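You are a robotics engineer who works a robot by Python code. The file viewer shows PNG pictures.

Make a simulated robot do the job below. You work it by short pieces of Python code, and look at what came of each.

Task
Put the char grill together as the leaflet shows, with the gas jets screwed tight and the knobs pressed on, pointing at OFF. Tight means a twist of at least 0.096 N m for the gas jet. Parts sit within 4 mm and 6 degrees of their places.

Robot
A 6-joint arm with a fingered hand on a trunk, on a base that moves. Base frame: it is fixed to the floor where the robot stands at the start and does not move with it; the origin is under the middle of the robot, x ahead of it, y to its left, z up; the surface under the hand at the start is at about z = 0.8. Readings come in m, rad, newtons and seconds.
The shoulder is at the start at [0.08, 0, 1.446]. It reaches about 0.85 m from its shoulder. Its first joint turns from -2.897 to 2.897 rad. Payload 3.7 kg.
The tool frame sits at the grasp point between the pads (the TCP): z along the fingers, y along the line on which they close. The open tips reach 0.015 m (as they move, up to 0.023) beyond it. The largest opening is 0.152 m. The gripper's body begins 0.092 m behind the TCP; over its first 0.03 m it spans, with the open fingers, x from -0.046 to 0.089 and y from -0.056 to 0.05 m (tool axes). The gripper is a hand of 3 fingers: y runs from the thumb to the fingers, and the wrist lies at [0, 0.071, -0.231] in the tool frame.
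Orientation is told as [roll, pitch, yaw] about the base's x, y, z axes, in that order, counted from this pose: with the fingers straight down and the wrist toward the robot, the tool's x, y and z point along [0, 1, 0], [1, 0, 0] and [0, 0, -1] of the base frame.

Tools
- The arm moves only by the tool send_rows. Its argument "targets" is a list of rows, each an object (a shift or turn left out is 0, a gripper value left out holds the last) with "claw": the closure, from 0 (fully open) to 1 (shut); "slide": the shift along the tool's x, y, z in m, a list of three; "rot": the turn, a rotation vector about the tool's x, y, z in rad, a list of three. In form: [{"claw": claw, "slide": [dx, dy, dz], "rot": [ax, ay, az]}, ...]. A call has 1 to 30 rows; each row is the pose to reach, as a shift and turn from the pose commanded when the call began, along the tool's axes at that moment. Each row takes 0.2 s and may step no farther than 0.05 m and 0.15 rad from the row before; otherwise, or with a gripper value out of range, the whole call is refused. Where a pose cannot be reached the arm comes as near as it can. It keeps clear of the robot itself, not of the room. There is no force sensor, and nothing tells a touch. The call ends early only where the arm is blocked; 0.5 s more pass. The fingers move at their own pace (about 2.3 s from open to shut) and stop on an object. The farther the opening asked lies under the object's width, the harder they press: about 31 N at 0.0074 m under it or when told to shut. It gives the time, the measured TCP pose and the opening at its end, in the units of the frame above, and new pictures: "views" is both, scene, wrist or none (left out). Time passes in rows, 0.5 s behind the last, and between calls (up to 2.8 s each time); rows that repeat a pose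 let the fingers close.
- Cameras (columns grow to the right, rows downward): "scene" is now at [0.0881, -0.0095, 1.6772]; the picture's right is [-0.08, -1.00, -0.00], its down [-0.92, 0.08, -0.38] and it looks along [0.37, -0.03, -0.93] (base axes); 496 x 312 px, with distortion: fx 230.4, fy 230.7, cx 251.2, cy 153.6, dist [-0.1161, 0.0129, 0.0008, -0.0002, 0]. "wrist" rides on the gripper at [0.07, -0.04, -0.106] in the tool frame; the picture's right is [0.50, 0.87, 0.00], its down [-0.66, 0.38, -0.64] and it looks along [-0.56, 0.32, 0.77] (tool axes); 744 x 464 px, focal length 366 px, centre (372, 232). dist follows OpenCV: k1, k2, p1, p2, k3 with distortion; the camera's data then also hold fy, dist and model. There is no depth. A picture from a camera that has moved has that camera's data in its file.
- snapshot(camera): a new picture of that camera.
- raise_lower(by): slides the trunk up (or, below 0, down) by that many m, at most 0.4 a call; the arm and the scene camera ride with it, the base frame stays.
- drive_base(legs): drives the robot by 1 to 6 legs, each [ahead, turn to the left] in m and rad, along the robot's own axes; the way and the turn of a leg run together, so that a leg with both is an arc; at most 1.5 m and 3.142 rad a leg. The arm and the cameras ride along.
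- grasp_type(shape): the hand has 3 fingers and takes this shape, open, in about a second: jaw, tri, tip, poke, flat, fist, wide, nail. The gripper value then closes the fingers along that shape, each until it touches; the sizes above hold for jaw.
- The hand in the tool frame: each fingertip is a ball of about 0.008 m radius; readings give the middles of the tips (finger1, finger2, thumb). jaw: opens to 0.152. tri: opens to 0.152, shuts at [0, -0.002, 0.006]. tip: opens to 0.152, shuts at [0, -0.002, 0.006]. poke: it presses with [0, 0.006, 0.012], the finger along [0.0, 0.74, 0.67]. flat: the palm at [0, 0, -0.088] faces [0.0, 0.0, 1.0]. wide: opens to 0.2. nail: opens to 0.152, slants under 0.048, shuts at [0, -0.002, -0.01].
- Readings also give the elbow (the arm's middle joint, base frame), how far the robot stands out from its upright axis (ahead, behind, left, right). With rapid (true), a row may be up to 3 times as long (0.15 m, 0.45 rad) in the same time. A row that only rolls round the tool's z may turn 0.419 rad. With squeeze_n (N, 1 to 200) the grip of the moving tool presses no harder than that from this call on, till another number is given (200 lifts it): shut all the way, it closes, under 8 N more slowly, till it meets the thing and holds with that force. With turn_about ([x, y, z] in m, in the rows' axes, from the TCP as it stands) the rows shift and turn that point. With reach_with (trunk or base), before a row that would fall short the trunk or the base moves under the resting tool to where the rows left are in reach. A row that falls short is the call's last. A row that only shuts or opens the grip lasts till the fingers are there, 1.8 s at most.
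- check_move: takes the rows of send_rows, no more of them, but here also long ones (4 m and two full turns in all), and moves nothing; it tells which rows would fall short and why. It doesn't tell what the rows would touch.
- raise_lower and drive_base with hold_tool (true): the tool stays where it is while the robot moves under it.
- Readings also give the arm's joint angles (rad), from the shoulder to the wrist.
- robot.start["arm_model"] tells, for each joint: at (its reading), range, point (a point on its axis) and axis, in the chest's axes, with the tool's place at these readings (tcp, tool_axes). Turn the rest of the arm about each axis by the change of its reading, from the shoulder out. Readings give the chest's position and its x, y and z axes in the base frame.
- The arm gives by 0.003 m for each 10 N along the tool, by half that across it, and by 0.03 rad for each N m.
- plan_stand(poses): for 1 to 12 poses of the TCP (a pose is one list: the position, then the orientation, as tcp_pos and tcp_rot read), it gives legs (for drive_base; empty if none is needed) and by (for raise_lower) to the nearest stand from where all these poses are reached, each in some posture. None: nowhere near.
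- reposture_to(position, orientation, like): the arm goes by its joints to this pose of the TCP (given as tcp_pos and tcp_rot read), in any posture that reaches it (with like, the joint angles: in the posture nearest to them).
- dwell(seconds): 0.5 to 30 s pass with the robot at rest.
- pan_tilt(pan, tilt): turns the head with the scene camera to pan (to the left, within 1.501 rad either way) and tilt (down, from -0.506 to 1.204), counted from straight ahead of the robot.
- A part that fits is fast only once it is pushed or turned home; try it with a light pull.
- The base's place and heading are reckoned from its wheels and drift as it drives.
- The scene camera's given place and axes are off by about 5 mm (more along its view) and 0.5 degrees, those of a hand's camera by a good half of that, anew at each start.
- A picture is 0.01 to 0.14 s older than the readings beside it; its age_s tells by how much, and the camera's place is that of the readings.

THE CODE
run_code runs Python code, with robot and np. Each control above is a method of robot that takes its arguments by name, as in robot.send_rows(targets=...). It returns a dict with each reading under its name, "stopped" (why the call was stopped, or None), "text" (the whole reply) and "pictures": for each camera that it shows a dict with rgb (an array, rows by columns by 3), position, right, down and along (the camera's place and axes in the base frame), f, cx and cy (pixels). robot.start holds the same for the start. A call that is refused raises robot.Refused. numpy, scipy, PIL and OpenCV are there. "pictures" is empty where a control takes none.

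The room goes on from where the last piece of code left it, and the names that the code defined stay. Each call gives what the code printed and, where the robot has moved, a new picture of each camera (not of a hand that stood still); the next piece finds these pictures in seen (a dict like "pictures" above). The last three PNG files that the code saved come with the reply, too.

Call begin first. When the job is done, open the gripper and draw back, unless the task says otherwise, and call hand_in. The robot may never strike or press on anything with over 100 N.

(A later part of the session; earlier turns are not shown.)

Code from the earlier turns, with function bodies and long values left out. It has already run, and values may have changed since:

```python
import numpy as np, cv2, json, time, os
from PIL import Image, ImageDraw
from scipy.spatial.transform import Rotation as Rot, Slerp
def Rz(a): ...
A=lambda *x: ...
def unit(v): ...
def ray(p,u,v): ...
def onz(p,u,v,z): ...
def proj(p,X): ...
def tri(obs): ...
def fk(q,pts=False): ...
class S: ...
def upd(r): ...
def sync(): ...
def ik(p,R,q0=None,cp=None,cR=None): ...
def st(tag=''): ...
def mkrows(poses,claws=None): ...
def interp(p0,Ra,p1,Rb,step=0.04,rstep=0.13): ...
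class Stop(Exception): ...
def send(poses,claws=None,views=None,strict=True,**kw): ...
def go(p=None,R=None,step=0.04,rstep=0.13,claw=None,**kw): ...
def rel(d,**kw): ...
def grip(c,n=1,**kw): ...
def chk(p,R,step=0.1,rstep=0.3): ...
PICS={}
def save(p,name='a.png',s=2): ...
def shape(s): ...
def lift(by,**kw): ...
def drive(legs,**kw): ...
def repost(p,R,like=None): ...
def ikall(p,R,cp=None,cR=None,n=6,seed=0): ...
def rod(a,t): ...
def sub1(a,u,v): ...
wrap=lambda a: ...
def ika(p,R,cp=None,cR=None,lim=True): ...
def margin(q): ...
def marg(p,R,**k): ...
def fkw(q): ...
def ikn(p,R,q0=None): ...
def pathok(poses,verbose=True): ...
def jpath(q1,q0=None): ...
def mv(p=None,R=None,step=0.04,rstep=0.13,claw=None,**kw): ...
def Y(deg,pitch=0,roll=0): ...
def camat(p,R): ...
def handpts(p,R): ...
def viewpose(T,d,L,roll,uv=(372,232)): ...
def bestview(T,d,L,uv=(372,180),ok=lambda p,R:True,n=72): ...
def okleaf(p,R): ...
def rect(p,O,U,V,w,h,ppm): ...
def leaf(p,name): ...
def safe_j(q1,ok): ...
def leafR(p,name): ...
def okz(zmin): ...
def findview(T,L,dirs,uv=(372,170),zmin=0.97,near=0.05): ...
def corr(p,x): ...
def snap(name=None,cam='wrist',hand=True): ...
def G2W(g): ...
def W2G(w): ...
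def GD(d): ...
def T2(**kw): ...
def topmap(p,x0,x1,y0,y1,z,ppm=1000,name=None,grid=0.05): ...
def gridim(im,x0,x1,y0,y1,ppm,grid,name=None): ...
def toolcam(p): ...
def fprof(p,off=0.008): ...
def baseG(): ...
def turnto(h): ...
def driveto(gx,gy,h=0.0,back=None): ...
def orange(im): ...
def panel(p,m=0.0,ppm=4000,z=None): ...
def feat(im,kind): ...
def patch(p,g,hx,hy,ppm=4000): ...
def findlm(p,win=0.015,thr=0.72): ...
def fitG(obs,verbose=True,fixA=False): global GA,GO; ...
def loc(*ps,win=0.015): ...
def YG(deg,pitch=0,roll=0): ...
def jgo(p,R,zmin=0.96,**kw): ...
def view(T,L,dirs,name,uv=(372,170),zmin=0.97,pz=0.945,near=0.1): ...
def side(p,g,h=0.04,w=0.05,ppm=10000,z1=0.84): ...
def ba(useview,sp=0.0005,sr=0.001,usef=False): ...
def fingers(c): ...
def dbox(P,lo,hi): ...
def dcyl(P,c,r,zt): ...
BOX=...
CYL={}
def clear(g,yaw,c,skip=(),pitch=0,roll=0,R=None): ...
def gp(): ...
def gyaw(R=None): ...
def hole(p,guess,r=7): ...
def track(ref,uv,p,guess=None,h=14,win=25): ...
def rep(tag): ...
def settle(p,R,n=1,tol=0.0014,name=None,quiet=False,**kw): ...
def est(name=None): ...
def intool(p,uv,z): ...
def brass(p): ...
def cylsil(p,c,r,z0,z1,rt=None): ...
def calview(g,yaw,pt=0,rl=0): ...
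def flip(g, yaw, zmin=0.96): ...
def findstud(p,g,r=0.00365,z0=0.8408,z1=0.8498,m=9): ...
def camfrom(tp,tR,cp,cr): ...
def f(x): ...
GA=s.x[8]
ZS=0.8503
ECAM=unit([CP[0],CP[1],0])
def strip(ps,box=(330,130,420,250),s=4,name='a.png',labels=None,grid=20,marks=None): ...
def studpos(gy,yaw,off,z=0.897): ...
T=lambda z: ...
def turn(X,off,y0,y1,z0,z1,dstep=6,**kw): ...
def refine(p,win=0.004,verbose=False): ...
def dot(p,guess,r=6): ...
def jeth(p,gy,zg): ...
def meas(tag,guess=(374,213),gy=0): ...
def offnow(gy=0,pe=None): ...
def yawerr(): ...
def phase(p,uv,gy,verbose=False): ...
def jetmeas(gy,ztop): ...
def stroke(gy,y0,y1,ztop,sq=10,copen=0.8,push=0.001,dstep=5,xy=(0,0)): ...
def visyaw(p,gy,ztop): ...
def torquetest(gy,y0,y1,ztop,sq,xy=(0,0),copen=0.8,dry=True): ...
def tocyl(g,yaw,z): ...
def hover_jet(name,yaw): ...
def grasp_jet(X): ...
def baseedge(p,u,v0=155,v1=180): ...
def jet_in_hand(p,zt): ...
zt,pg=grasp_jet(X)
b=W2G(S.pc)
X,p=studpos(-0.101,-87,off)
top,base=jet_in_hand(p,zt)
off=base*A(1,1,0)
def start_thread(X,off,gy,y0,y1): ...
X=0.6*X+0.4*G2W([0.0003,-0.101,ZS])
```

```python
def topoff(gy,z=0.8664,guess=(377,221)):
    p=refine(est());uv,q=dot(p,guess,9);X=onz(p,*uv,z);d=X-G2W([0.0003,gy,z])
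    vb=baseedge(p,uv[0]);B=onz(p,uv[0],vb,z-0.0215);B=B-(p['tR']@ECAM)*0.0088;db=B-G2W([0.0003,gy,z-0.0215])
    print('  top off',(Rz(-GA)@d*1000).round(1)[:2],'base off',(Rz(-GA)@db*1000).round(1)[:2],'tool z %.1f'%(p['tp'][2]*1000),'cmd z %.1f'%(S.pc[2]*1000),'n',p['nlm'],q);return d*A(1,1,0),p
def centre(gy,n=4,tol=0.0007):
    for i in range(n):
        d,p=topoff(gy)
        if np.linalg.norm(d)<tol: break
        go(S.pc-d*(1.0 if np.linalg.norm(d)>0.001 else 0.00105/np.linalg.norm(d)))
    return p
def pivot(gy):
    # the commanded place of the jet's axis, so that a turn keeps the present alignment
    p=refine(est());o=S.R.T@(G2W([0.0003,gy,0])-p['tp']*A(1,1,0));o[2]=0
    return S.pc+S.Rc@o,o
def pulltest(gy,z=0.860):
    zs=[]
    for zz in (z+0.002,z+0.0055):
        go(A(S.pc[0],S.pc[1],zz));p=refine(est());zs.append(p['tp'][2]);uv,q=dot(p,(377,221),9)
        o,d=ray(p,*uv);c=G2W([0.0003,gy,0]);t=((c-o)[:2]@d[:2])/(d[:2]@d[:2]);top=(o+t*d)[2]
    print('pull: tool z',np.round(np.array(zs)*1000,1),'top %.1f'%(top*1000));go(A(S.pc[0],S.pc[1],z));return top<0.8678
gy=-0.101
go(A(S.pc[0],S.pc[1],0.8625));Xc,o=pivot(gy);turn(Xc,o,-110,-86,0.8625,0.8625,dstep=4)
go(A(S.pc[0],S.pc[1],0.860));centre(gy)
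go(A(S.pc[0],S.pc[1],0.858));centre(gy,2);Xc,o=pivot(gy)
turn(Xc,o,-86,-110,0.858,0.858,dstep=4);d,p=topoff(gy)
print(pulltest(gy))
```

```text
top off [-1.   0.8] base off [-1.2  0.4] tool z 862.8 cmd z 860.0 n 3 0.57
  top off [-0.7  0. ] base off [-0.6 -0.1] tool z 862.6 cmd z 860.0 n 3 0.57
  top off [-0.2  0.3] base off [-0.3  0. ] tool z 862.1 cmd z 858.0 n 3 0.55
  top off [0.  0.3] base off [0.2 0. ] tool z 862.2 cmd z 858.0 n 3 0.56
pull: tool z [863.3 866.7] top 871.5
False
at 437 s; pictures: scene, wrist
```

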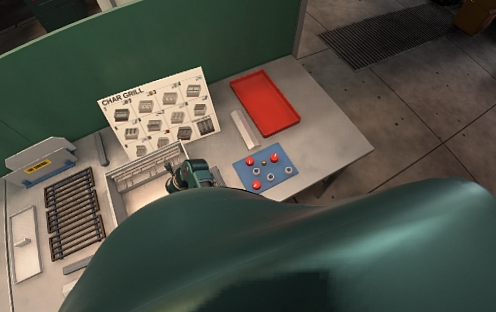

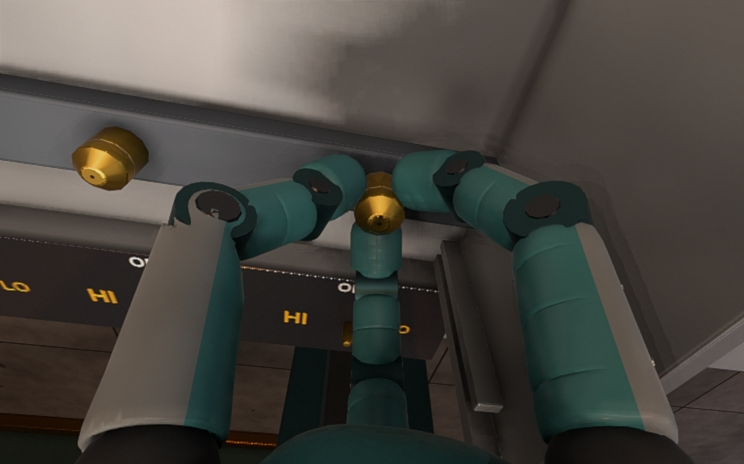

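```python
Xc,o=pivot(gy)
print([(y,float(clear(A(0,-.101,.862)-Rz(-GA)@YG(y)@o,y,0.88)[0])) for y in range(-122,-72,4)])
go(A(S.pc[0],S.pc[1],0.8625));turn(Xc,o,-110,-80,0.8625,0.8625,dstep=4)
go(A(S.pc[0],S.pc[1],0.858));centre(gy,3);Xc,o=pivot(gy)
turn(Xc,o,-80,-116,0.858,0.858,dstep=4);d,p=topoff(gy)
print(pulltest(gy))
```

```text
[(-122, 0.7), (-118, 2.6), (-114, 4.7), (-110, 7.0), (-106, 9.4), (-102, 12.0), (-98, 14.7), (-94, 13.9), (-90, 11.3), (-86, 8.7), (-82, 6.4), (-78, 4.3), (-74, 2.9)]
  top off [1.1 0.8] base off [1.  0.3] tool z 861.9 cmd z 858.0 n 4 0.53
  top off [-0.3 -0.3] base off [ 0.2 -0.3] tool z 861.9 cmd z 858.0 n 4 0.52
  top off [-1.1 -0.2] base off [-0.9 -0.4] tool z 861.5 cmd z 858.0 n 3 0.61
pull: tool z [862.6 865.8] top 870.8
False
at 445 s; pictures: scene, wrist
```

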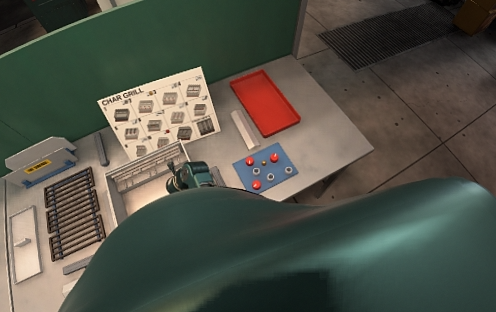

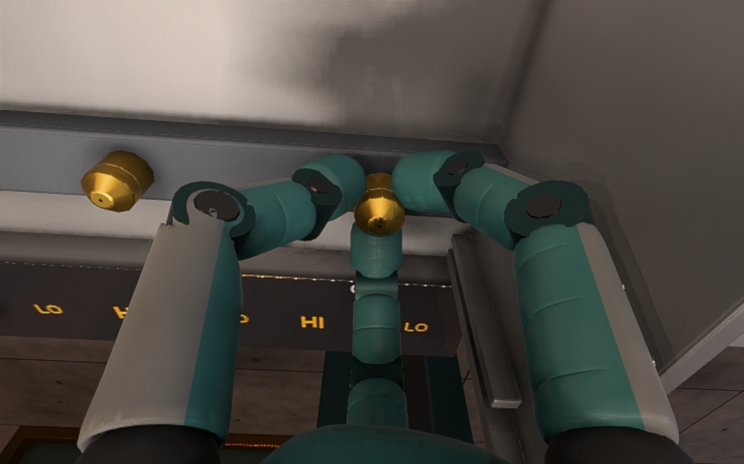

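```python
Xc,o=pivot(gy);turn(Xc,o,-116,-111,0.860,0.860,dstep=4)
centre(gy,3);go(A(S.pc[0],S.pc[1],0.8612));d,pa=topoff(gy)
grip(0.87,1);grip(0.83,2);d,pb=topoff(gy);print(S.w,S.tips)
strip([pa,pb],box=(330,150,420,250),s=6)
```

```text
top off [-1.3 -0.9] base off [-0.8 -1.1] tool z 861.8 cmd z 860.0 n 3 0.62
  top off [-0.4 -0.3] base off [-0.4 -0.5] tool z 861.5 cmd z 860.0 n 3 0.59
  top off [-0.4  0.7] base off [-0.1  0.5] tool z 861.9 cmd z 861.2 n 3 0.57
  top off [3.9 1. ] base off [4.1 0.7] tool z 861.7 cmd z 861.2 n 2 0.94
0.0253 [[ 0.0178  0.01    0.0061]
 [-0.0177  0.01    0.0056]
 [ 0.0001 -0.0213  0.0063]]
at 450 s; pictures: scene, wrist, a.png
```

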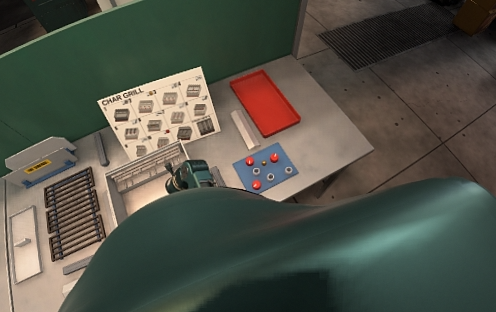

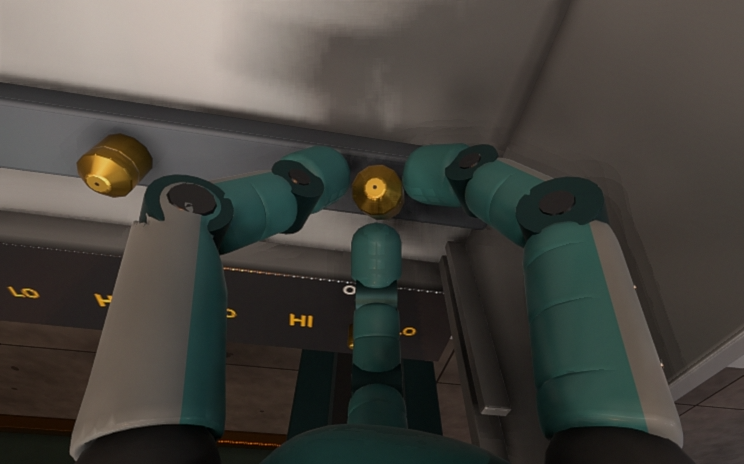

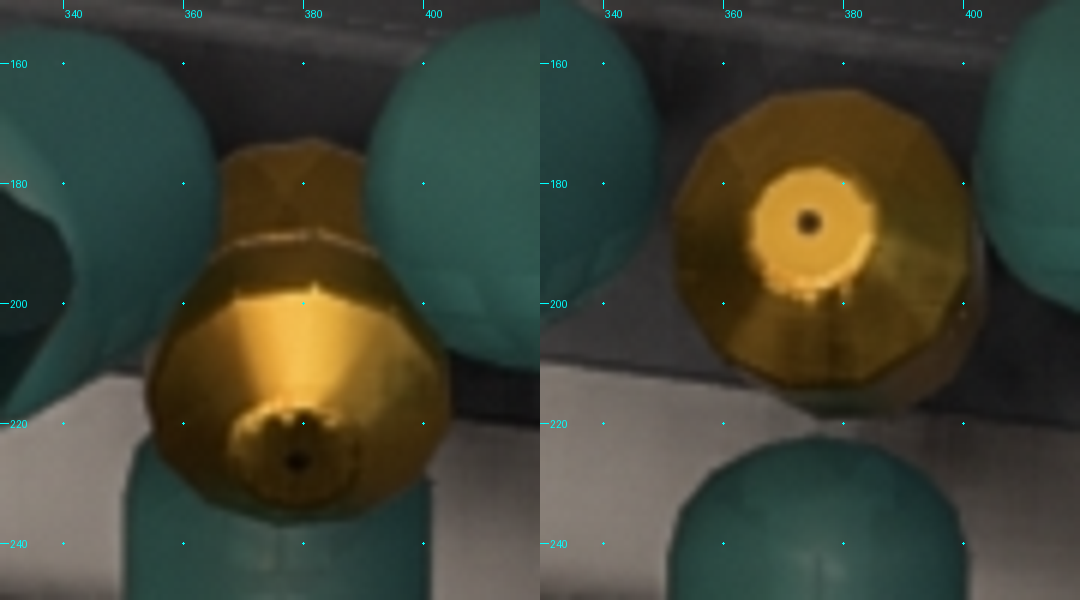

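```python
dcam=S.Rc@ECAM;p0=S.pc.copy();ps=[pb]
for d in (0.002,0.004):
    go(p0+dcam*d+A(0,0,-0.0005));p=refine(est());ps.append(p);print((W2G(p['tp'])*1000).round(1),S.tips.tolist())
strip(ps,box=(325,140,425,250),s=6)
```

```text
[  6.2 -98.4 861.7] [[0.0178, 0.01, 0.0061], [-0.0177, 0.01, 0.0056], [0.0001, -0.0213, 0.0063]]
[  8.4 -98.3 862.6] [[0.018, 0.0115, 0.006], [-0.0177, 0.01, 0.0056], [0.0001, -0.0213, 0.0063]]
at 451 s; pictures: scene, wrist, a.png
```

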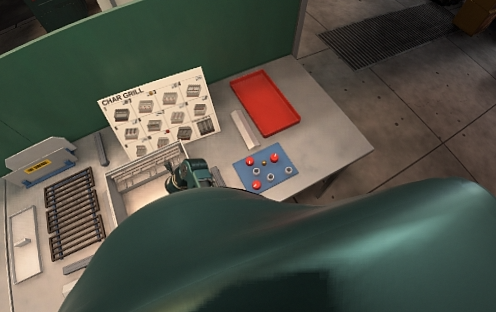

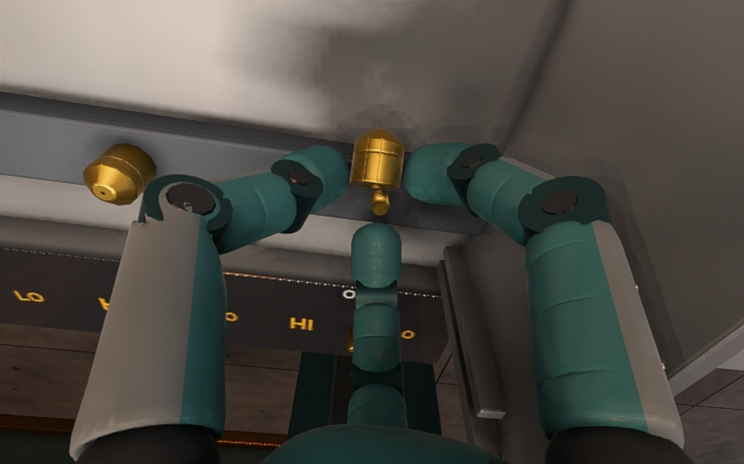

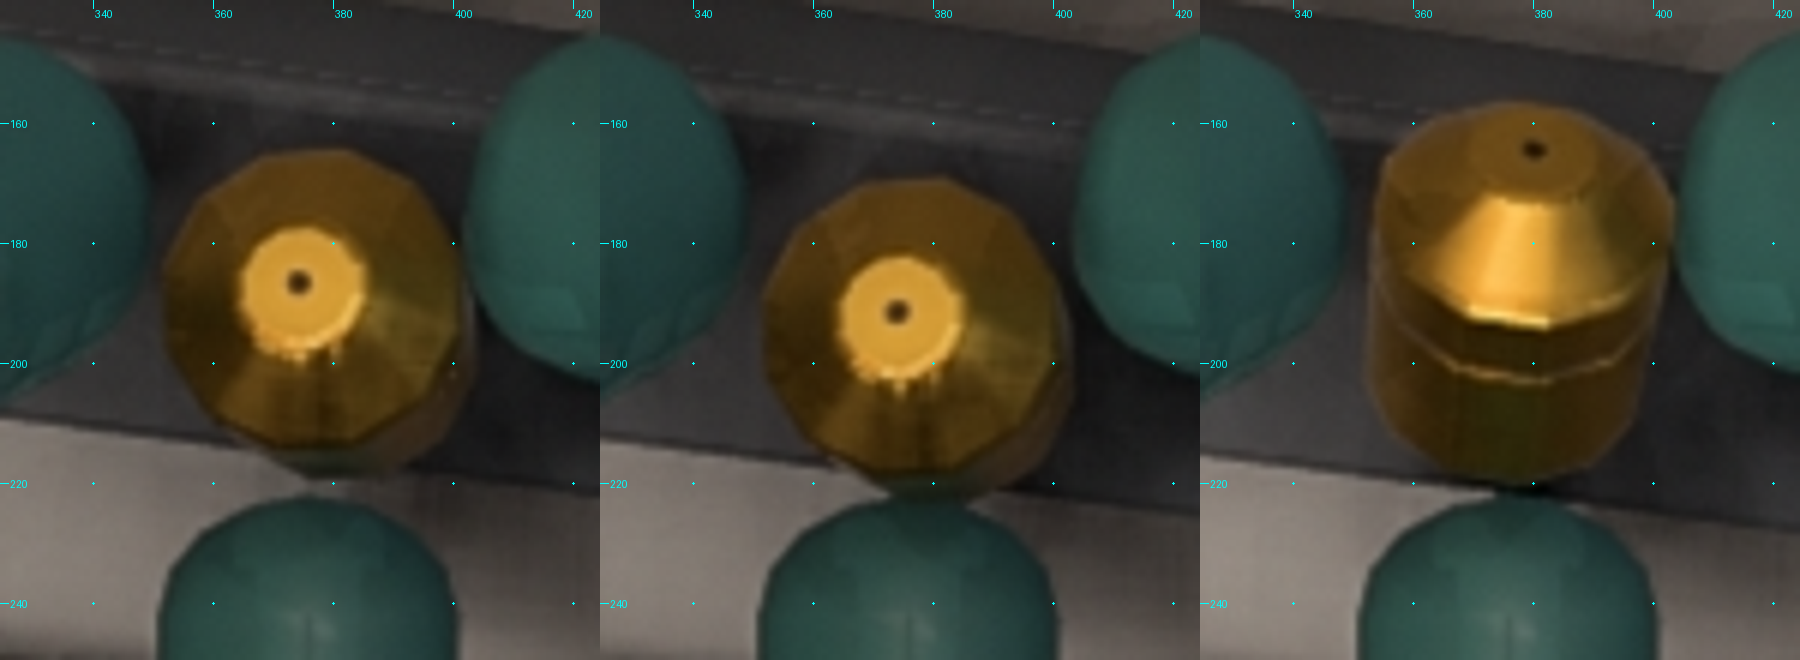

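```python
pa=refine(est());upd(robot.dwell(seconds=1.5));pb=refine(est('fallen'))
strip([pa,pb],box=(320,100,440,240),s=6,grid=10)
```

```text
at 453 s; pictures: scene, wrist, a.png
```

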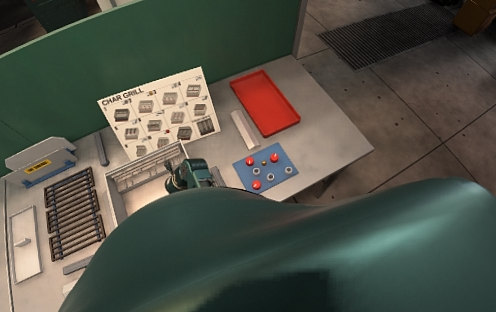

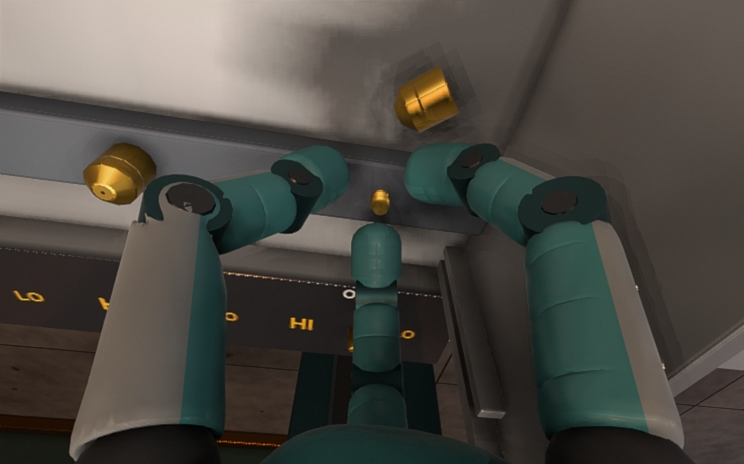

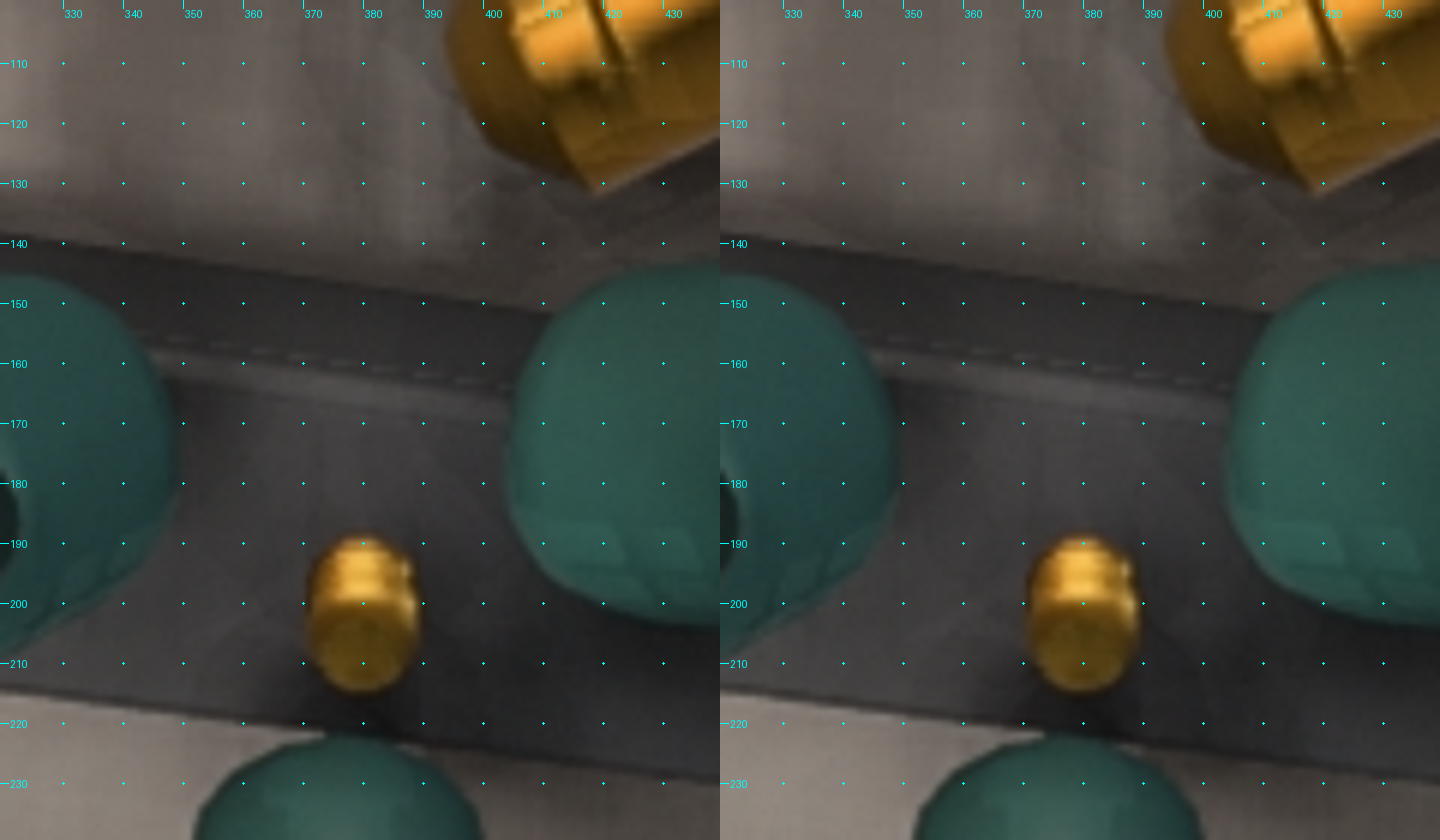

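```python
mv(G2W([0.008,-0.098,0.91]),YG(-100),step=0.01);mv(G2W([0.03,-0.085,0.93]),YG(-110))
p=refine(est('fallen2'),verbose=True)
ZF=0.8263
a=topmap(p,0.0,0.09,-0.16,-0.07,ZF+0.009,8000,None,0.01);b=topmap(PICS['fallen'],0.0,0.09,-0.16,-0.07,ZF+0.009,8000,None,0.01)
Image.fromarray(np.hstack([a,b])).save('a.png')
```

```text
refine n 6 [ 0.2  1.  -0.2]
at 455 s; pictures: scene, wrist, a.png
```

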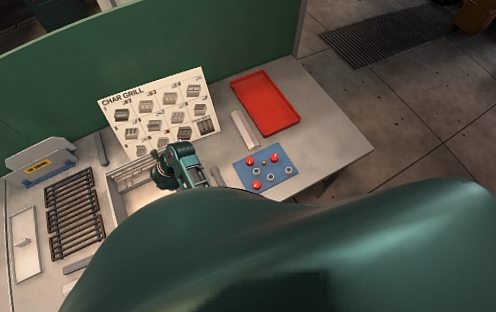

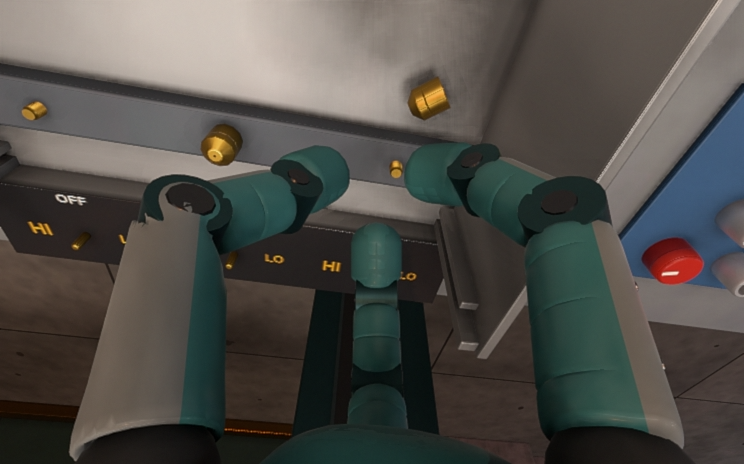

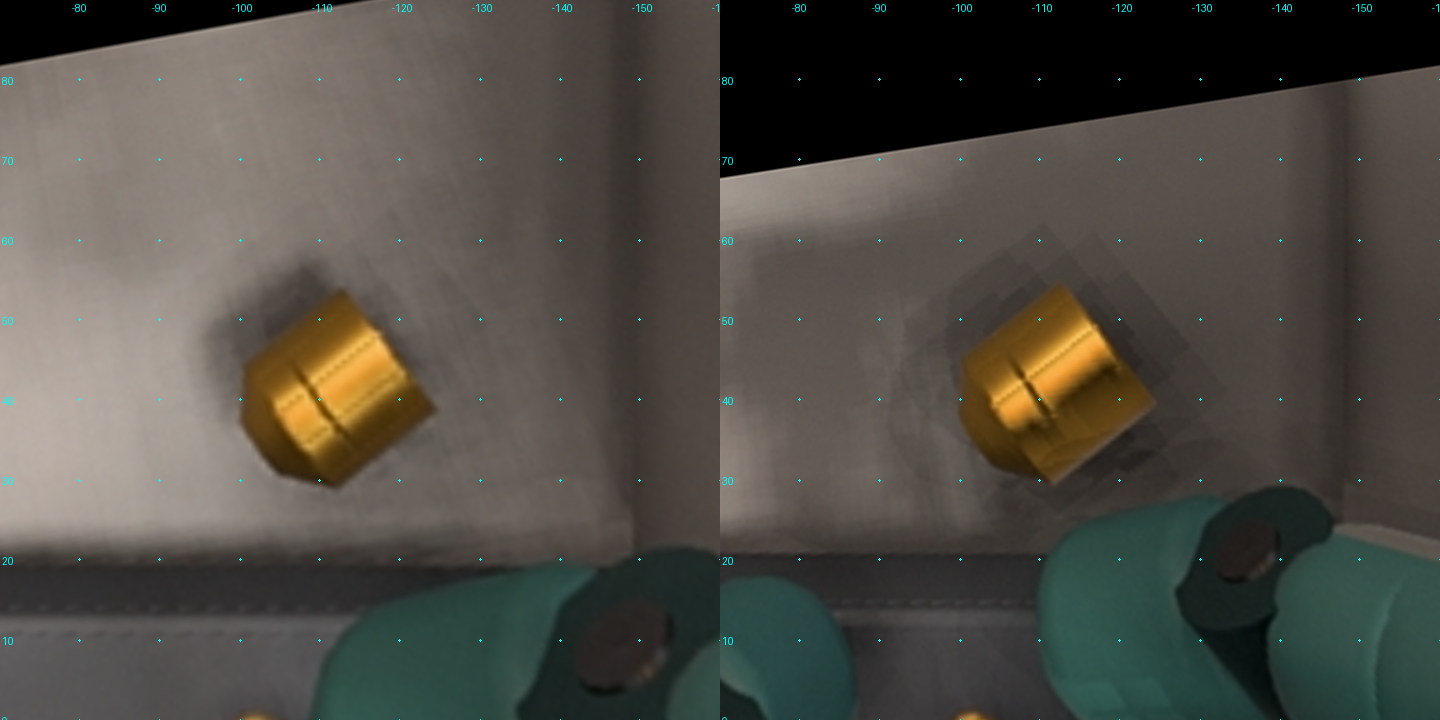

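```python
BOX['manif']=([-.0152,-.152,.8],[.0155,.152,.8408]);BOX['floor']=([-.06,-.152,.8],[.2,.152,ZF])
CYL['studR']=([0.0003,-.101],.0037,.8503);CYL['jetM']=([0.0003,0],.009,.8626)
def jet_sdf(P,B,ax):
    d=P-B;h=d@ax;r=np.linalg.norm(d-np.outer(h,ax),axis=1)
    poly=np.array([[0,-1],[0,0.009],[0.016,0.009],[0.0215,0.0038],[0.0215,-1]]);Q=np.c_[h,r];best=np.full(len(P),9.)
    for a,b in zip(poly[:-1],poly[1:]):
        t=np.clip((Q-a)@(b-a)/((b-a)@(b-a)),0,1);best=np.minimum(best,np.linalg.norm(Q-a-np.outer(t,b-a),axis=1))
    inside=(h>0)&(h<0.0215)&(r<np.interp(h,[0,.016,.0215],[.009,.009,.0038]))
    return np.where(inside,-best,best)
JB=A(0.0463,-0.1187,ZF+0.009);JA_=A(np.cos(np.radians(127)),np.sin(np.radians(127)),0)
DIRS=np.array([[np.cos(a),np.sin(a),0] for a in np.radians([30,150,270])])
def contacts(g,Rg,B,ax):
    out=[]
    for d in DIRS:
        rs=np.arange(0.03,0.005,-0.0002);P=g+(np.outer(rs,d)+A(0,0,0.0055))@Rg.T;s=jet_sdf(P,B,ax);i=np.argmax(s<0.008)
        if s[i]>=0.008: return None
        n=np.array([jet_sdf(P[i:i+1]+e*1e-5,B,ax)[0]-s[i] for e in np.eye(3)]);out.append((rs[i],unit(n),P[i]))
    return out
res=[]
for yaw in range(-90,-45,5):
  for roll in (-6,-10,-14):
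    for pitch in (0,4,8):
      Rg=Rz(-GA)@YG(yaw,pitch,roll)
      for cx in np.arange(0.036,0.044,0.002):
        for cy in np.arange(-0.112,-0.101,0.002):
          c=0.8;low=((DIRS*0.0224+A(0,0,0.0055))@Rg.T)[:,2].min();g=A(cx,cy,ZF+0.009-low)-(Rg@A(0,0,0.0055))*A(1,1,0)
          cl=clear(g,yaw,c,skip=['floor'],pitch=pitch,roll=roll)
          if cl[0]<0.5: continue
          ct=contacts(g,Rg,JB,JA_)
          if ct is None: continue
          ang=[np.degrees(np.arccos(np.clip(n@(Rg@d),-1,1))) for (r,n,_),d in zip(ct,DIRS)]
          res.append((max(ang)+3000*max(0,max(x[0] for x in ct)-0.021),yaw,roll,pitch,g.round(4),cl,np.round(ang),np.round([x[0]*1000 for x in ct],1),np.round([x[1][2] for x in ct],2)))
res.sort(key=lambda x:x[0])
for x in res[:8]:print(x[1:],round(marg(G2W(x[4]),YG(x[1],x[3],x[2])),2))
```

```text
(-75, -10, 8, array([ 0.0408, -0.109 ,  0.8436]), (np.float64(0.5), 'manif'), array([ 8., 13.,  9.]), array([21.8, 16.4, 19.4]), array([0.04, 0.39, 0.02])) 0.43
(-70, -10, 8, array([ 0.0428, -0.109 ,  0.8432]), (np.float64(2.1), 'wallR'), array([12., 17., 12.]), array([19.8, 18.4, 20. ]), array([0.02, 0.39, 0.02])) 0.41
(-70, -10, 4, array([ 0.0424, -0.109 ,  0.8438]), (np.float64(2.1), 'wallR'), array([14., 17., 14.]), array([19.6, 18.2, 20. ]), array([0.12, 0.38, 0.02])) 0.4
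(-75, -10, 8, array([ 0.0428, -0.111 ,  0.8436]), (np.float64(2.4), 'manif'), array([14., 13., 15.]), array([19.2, 16.8, 21.8]), array([0.04, 0.39, 0.01])) 0.43
(-70, -10, 0, array([ 0.042 , -0.109 ,  0.8444]), (np.float64(2.1), 'wallR'), array([16., 18., 16.]), array([19.2, 18.2, 20. ]), array([0.23, 0.36, 0.02])) 0.41
(-75, -10, 8, array([ 0.0408, -0.107 ,  0.8436]), (np.float64(0.5), 'manif'), array([15., 14., 12.]), array([22.2, 17.6, 17.4]), array([0.05, 0.4 , 0.04])) 0.43
(-70, -10, 0, array([ 0.04  , -0.109 ,  0.8444]), (np.float64(0.6), 'manif'), array([14., 18., 11.]), array([21.2, 16.6, 19.4]), array([0.22, 0.35, 0.02])) 0.4
(-70, -10, 8, array([ 0.0408, -0.109 ,  0.8432]), (np.float64(1.8), 'manif'), array([10., 16.,  8.]), array([21.8, 16.8, 19.4]), array([0.01, 0.37, 0.01])) 0.4
at 455 s; pictures: none, as the robot has not moved
```

```python
Rg=YG(-70,8,-10);gg=A(0.0418,-0.109,0.8432)
def fixbias(p):
    # make the commanded pose agree with the pose seen against the grill
    S.pc=p['tp'].copy()
mv(G2W(gg+A(0.003,0.012,0.075)),Rg,claw=0.8)
mv(G2W(gg+A(0.001,0.004,0.03)),Rg,step=0.015);p=refine(est(),verbose=True);print('err',(Rz(-GA)@(p['tp']-S.pc)*1000).round(1),Rot.from_matrix(p['tR']@Rg.T).as_rotvec().round(3));fixbias(p)
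mv(G2W(gg+A(0,0,0.012)),Rg,step=0.006);p=refine(est(),verbose=True);print('err',(Rz(-GA)@(p['tp']-S.pc)*1000).round(1))
a=topmap(p,0.01,0.07,-0.14,-0.08,ZF+0.009,10000,'a.png',0.01)
```

```text
refine n 2 [-0.5  0.9  0.3]
err [0.6 1.9 1.4] [0.002 0.    0.009]
refine n 2 [-0.3  1.2  0.9]
err [-0.7  0.6  0.1]
at 459 s; pictures: scene, wrist, a.png
```

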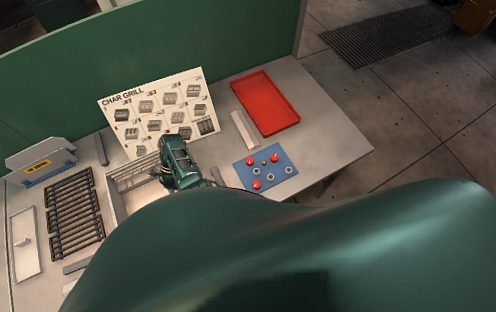

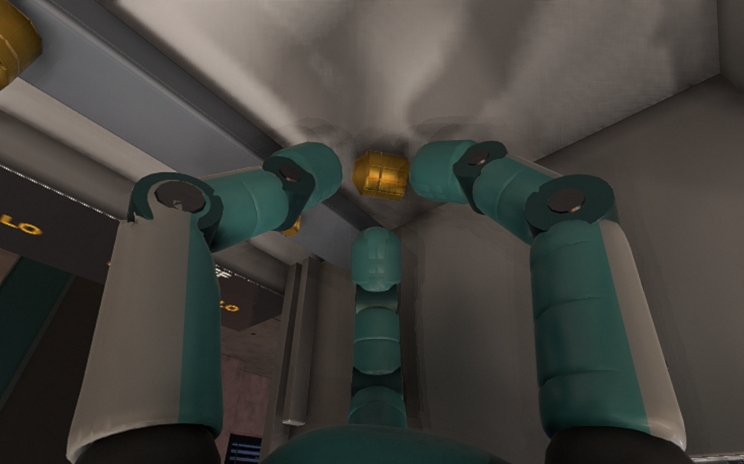

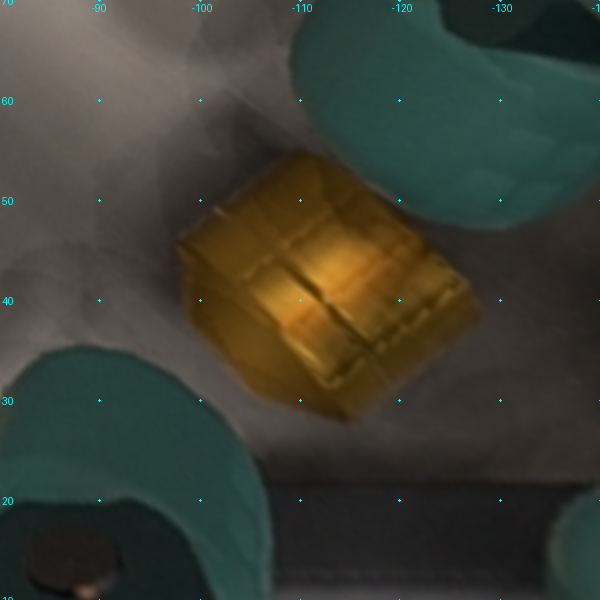

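```python
mv(G2W(gg),Rg,step=0.004);pa=refine(est());print('err',(Rz(-GA)@(pa['tp']-S.pc)*1000).round(1))
grip(1.0,4,squeeze_n=6);pb=est();print(S.w,S.tips.tolist())
rel(GD([0.002,0.004,0.02]),step=0.005);pc=est();print(S.w,S.tips.tolist())
strip([pa,pb,pc],box=(320,140,440,250),s=5,grid=10)
```

```text
err [0.4 0.1 0.3]
0.0179 [[0.0145, 0.0094, 0.006], [-0.015, 0.0088, 0.006], [0.0005, -0.0164, 0.0061]]
0.0035 [[0.0072, 0.0052, 0.006], [-0.0087, 0.0048, 0.0061], [0.0, -0.0097, 0.0065]]
at 464 s; pictures: scene, wrist, a.png
```

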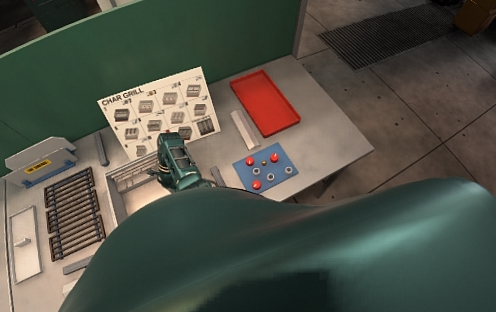

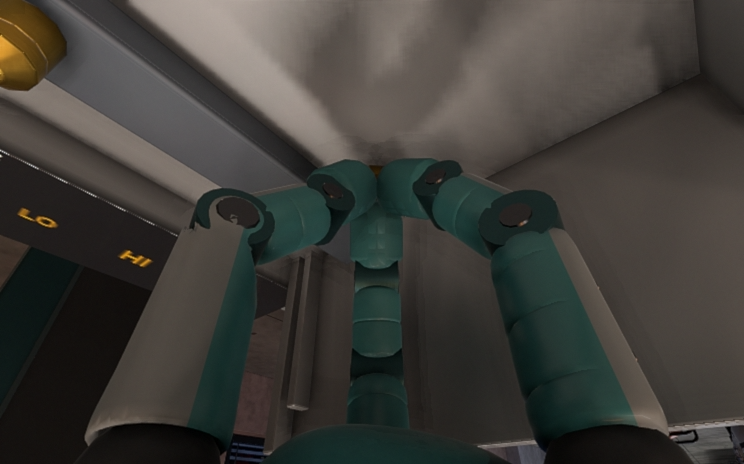

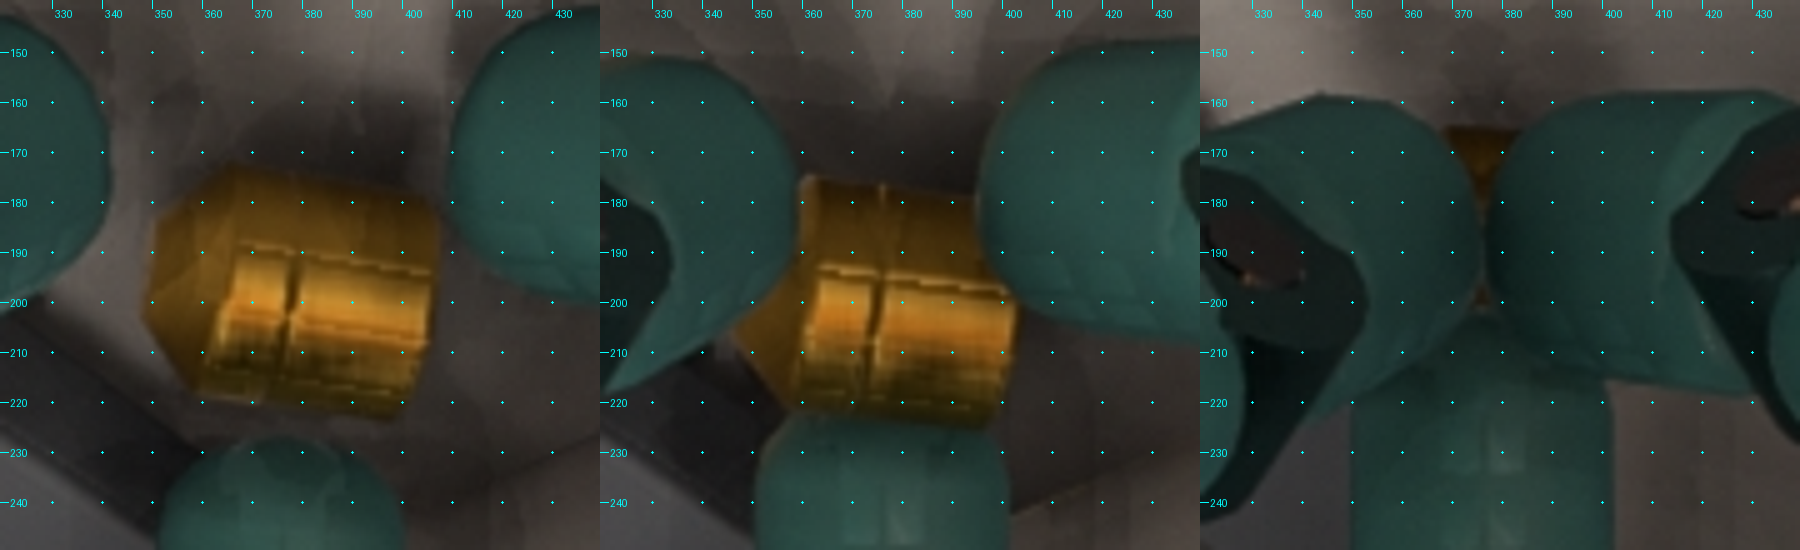

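```python
rel(GD([0,0.002,0.008]));grip(0.8,2);p=refine(est('fallen3'),verbose=True)
a=topmap(p,0.01,0.07,-0.14,-0.08,ZF+0.009,10000,'a.png',0.01)
```

```text
refine n 2 [-0.1  0.1  0.9]
at 465 s; pictures: scene, wrist, a.png
```

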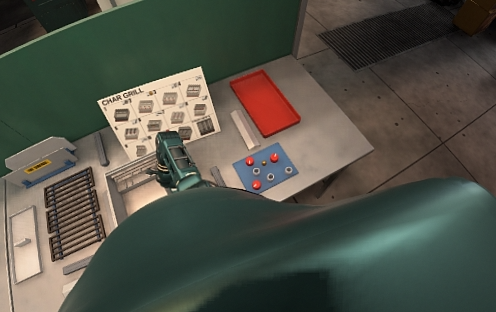

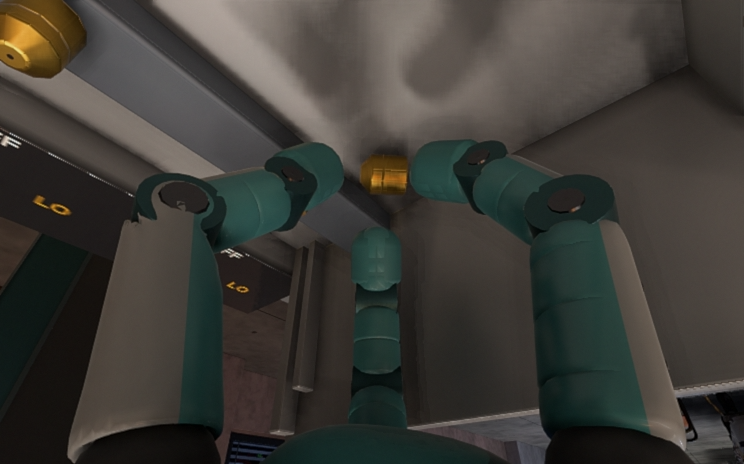

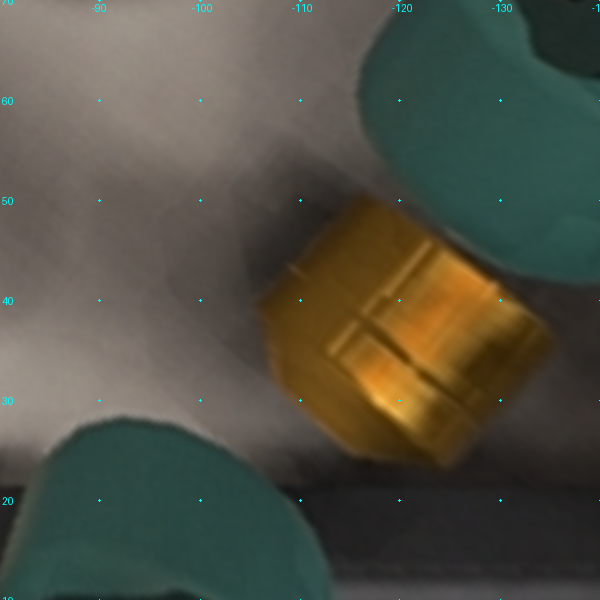

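```python
JB=A(0.0432,-0.1263,ZF+0.009);JA_=A(np.cos(np.radians(134)),np.sin(np.radians(134)),0);JN=A(np.cos(np.radians(44)),np.sin(np.radians(44)),0)
res=[]
for yaw in range(-100,-50,5):
  for roll in (-8,-12,-16,-20,-24):
    for pitch in (-8,-4,0,4,8):
      Rg=Rz(-GA)@YG(yaw,pitch,roll)
      for c,r in ((0.8,0.0224),(0.85,0.0185)):
       T=(DIRS*r+A(0,0,0.0055))@Rg.T
       for h in (0.006,0.009,0.012):
        for dz in (0.003,0.005,0.007,0.009,0.011):
          t2=JB+JA_*h-JN*np.sqrt(0.017**2-dz**2)+A(0,0,dz);g=t2-T[1]
          cl=clear(g,yaw,c,skip=['floor'],pitch=pitch,roll=roll)
          if cl[0]<1.0 or (g+T)[:,2].min()<ZF+0.009: continue
          o=jet_sdf(g+T,JB,JA_)[[0,2]].min()
          if o<0.0075: continue
          res.append((dz,yaw,roll,pitch,c,h,g.round(4),cl,round(o*1000-8,1)))
res.sort(key=lambda x:(x[0],-x[7][0]))
for x in res[:8]:print(x)
```

```text
(0.007, -90, -12, 0, 0.8, 0.006, array([ 0.0473, -0.1206,  0.8454]), (np.float64(2.1), 'manif'), np.float64(4.3))
(0.007, -90, -8, 0, 0.8, 0.006, array([ 0.0473, -0.1209,  0.8462]), (np.float64(2.0), 'wallR'), np.float64(4.7))
(0.007, -85, -12, -4, 0.8, 0.006, array([ 0.046 , -0.119 ,  0.8463]), (np.float64(1.9), 'manif'), np.float64(3.9))
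(0.007, -90, -12, -4, 0.8, 0.006, array([ 0.047 , -0.1206,  0.8467]), (np.float64(1.8), 'manif'), np.float64(4.7))
(0.007, -90, -8, -4, 0.8, 0.006, array([ 0.047 , -0.1209,  0.8475]), (np.float64(1.7), 'manif'), np.float64(5.1))
(0.007, -90, -8, 4, 0.8, 0.006, array([ 0.0475, -0.1209,  0.8448]), (np.float64(1.6), 'wallR'), np.float64(4.4))
(0.007, -85, -12, -8, 0.8, 0.006, array([ 0.0457, -0.119 ,  0.8475]), (np.float64(1.5), 'manif'), np.float64(4.2))
(0.007, -80, -12, -8, 0.8, 0.006, array([ 0.0445, -0.1175,  0.8471]), (np.float64(1.4), 'wallR'), np.float64(4.0))
at 465 s; pictures: none, as the robot has not moved
```

```python
Rg=YG(-90,0,-11);gg=A(0.0473,-0.1206,0.8456)
mv(G2W(gg+A(0,0.005,0.028)),Rg,step=0.01,rstep=0.08);p=refine(est());fixbias(p)
mv(G2W(gg+A(0,0.001,0.008)),Rg,step=0.005);mv(G2W(gg),Rg,step=0.003);pa=refine(est());print('err',(Rz(-GA)@(pa['tp']-S.pc)*1000).round(1))
mv(G2W(gg+JN*0.014+A(0,0,-0.001)),YG(-86,0,-8),step=0.002);pb=refine(est())
ims=[topmap(q,0.01,0.09,-0.15,-0.07,ZF+0.009,8000,None,0.01) for q in(pa,pb)];Image.fromarray(np.hstack(ims)).save('a.png')
```

```text
err [1.6 0.4 1. ]
at 471 s; pictures: scene, wrist, a.png
```

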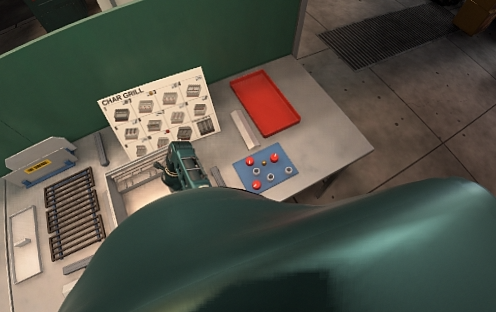

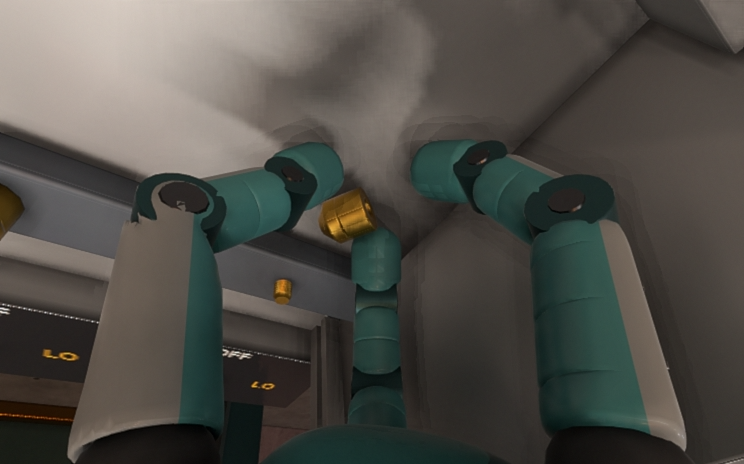

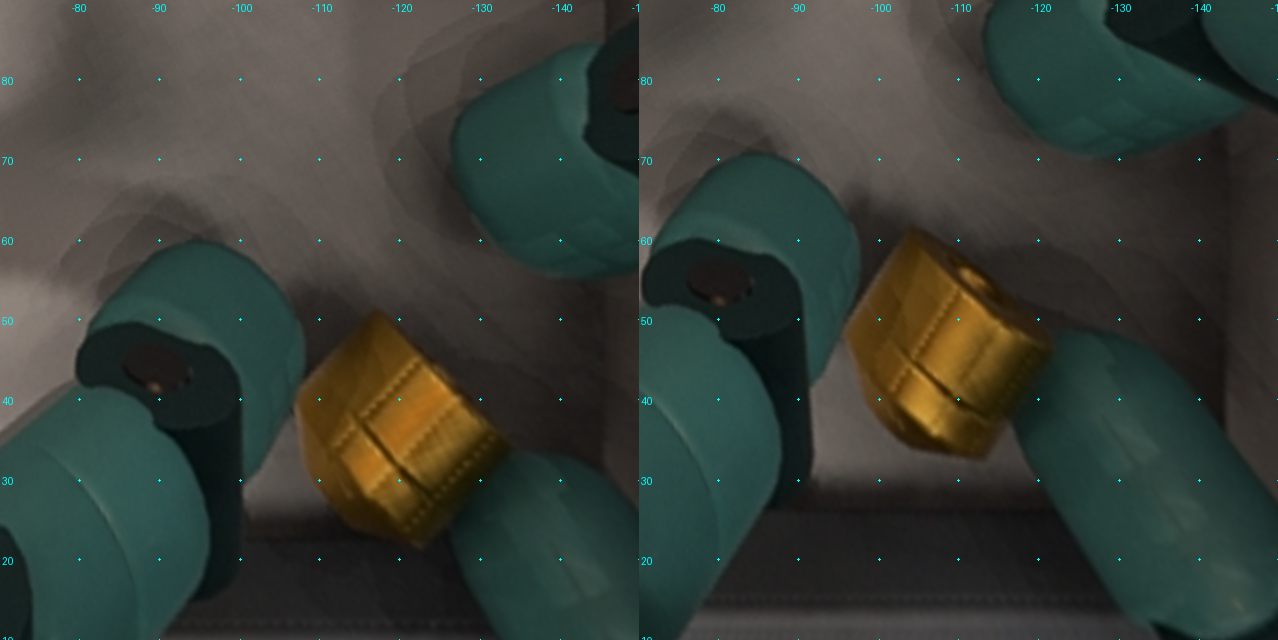

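```python
g1=W2G(S.pc);dn=A(np.cos(np.radians(62)),np.sin(np.radians(62)),0)
mv(G2W(A(g1[0],g1[1],0.8425)+dn*0.008),YG(-86,0,-3),step=0.002,rstep=0.03)
mv(G2W(A(g1[0],g1[1],0.8418)+dn*0.024),YG(-86,0,0),step=0.002);pa=est()
rel([0,0,0.03],step=0.006);pb=refine(est())
ims=[topmap(q,0.02,0.1,-0.13,-0.05,ZF+0.009,8000,None,0.01) for q in(pa,pb)];Image.fromarray(np.hstack(ims)).save('a.png')
```

```text
at 476 s; pictures: scene, wrist, a.png
```

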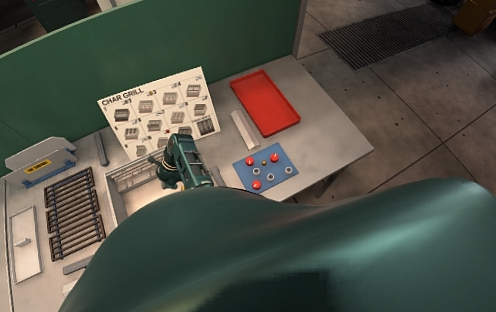

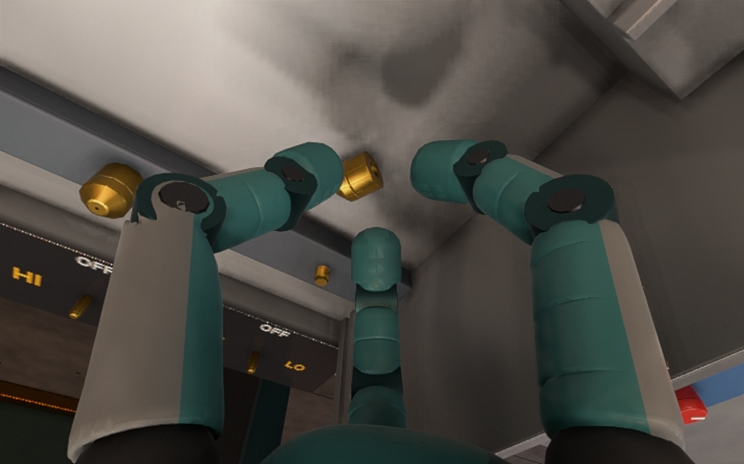

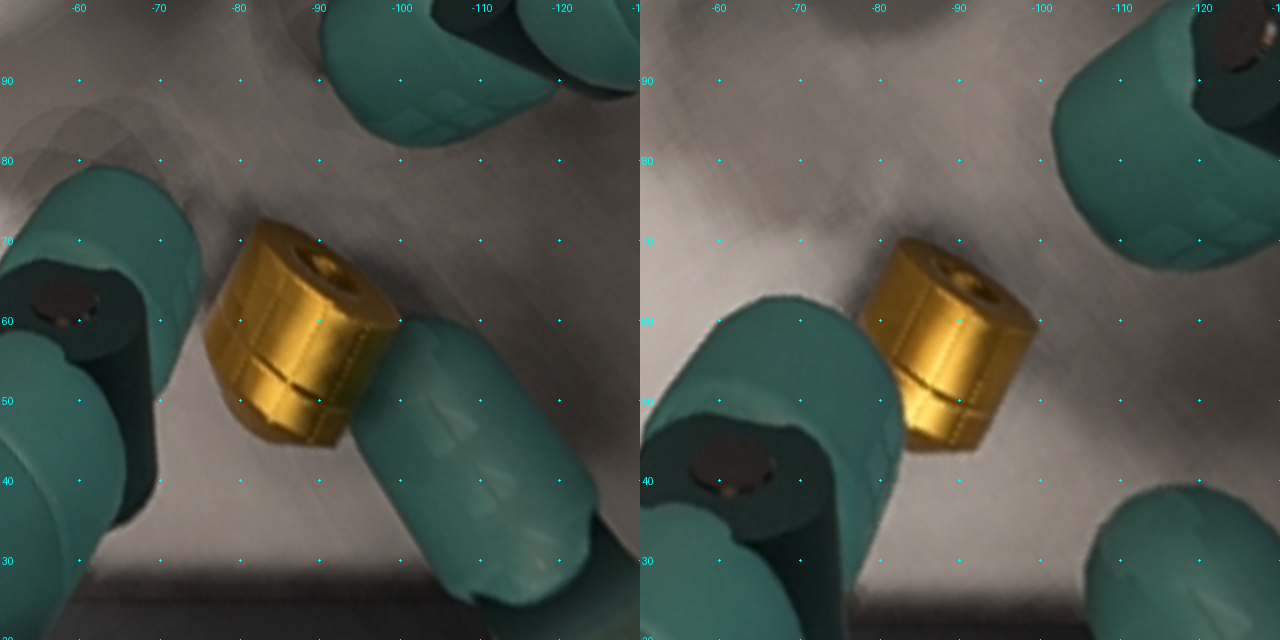

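```python
JB=A(0.0655,-0.091,ZF+0.009);JA_=A(np.cos(np.radians(152)),np.sin(np.radians(152)),0)
gg=JB+JA_*(0.009+0.0098);gg[2]=0.8408
for yaw in (-28,92,-148):print(yaw,clear(gg,yaw,0.79,skip=['floor']),round(marg(G2W(gg),YG(yaw)),2),round(marg(G2W(gg+A(0,0,.15)),YG(yaw)),2))
def lieR(az,psi,phi):
    # tool azimuth az points up; fingers point along heading psi (G frame), phi below horizontal
    z=A(np.cos(psi)*np.cos(phi),np.sin(psi)*np.cos(phi),-np.sin(phi));up=A(np.cos(psi)*np.sin(phi),np.sin(psi)*np.sin(phi),np.cos(phi))
    at=A(np.cos(az),np.sin(az),0);Mt=np.array([at,np.cross([0,0,1],at),[0,0,1]]).T
    return Rz(GA)@np.array([up,np.cross(z,up),z]).T@Mt.T
for az,n in ((30,'f1'),(270,'thumb')):
  for dz in (0,-0.1,-0.2,-0.3):
    cp=S.cp+A(0,0,dz)
    print(n,dz,[(psi,round(float(max([margin(q) for q in ika(G2W([0.17,-0.30,0.825]),lieR(np.radians(az),np.radians(psi),np.radians(25)),cp=cp,lim=False)] or [-9])),2)) for psi in range(-60,61,15)])
```

```text
-28 (np.float64(-1.9), 'manif') 0.29 -0.37
92 (np.float64(-1.9), 'manif') 0.43 -0.04
-148 (np.float64(-1.9), 'manif') 0.46 0.26
f1 0 [(-60, -9.0), (-45, -9.0), (-30, -9.0), (-15, -9.0), (0, -9.0), (15, -9.0), (30, -9.0), (45, -9.0), (60, -9.0)]
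f1 -0.1 [(-60, 0.98), (-45, 1.22), (-30, 1.24), (-15, 1.02), (0, 0.76), (15, 0.59), (30, -9.0), (45, -9.0), (60, -9.0)]
f1 -0.2 [(-60, 0.98), (-45, 0.88), (-30, 0.86), (-15, 0.75), (0, 0.5), (15, 0.29), (30, 0.15), (45, -9.0), (60, -9.0)]
f1 -0.3 [(-60, 0.69), (-45, 0.58), (-30, 0.56), (-15, 0.48), (0, 0.27), (15, 0.08), (30, -0.08), (45, -0.18), (60, -9.0)]
thumb 0 [(-60, -9.0), (-45, -9.0), (-30, -9.0), (-15, -9.0), (0, -9.0), (15, -9.0), (30, -9.0), (45, -9.0), (60, -9.0)]
thumb -0.1 [(-60, -9.0), (-45, -9.0), (-30, 0.24), (-15, -0.12), (0, 0.26), (15, -9.0), (30, -9.0), (45, -9.0), (60, -9.0)]
thumb -0.2 [(-60, 0.69), (-45, 0.83), (-30, 0.55), (-15, -0.1), (0, 0.58), (15, 0.83), (30, 0.67), (45, -9.0), (60, -9.0)]
thumb -0.3 [(-60, 0.81), (-45, 0.9), (-30, 0.77), (-15, 0.4), (0, 0.77), (15, 0.92), (30, 0.79), (45, 0.48), (60, -9.0)]
at 476 s; pictures: none, as the robot has not moved
```

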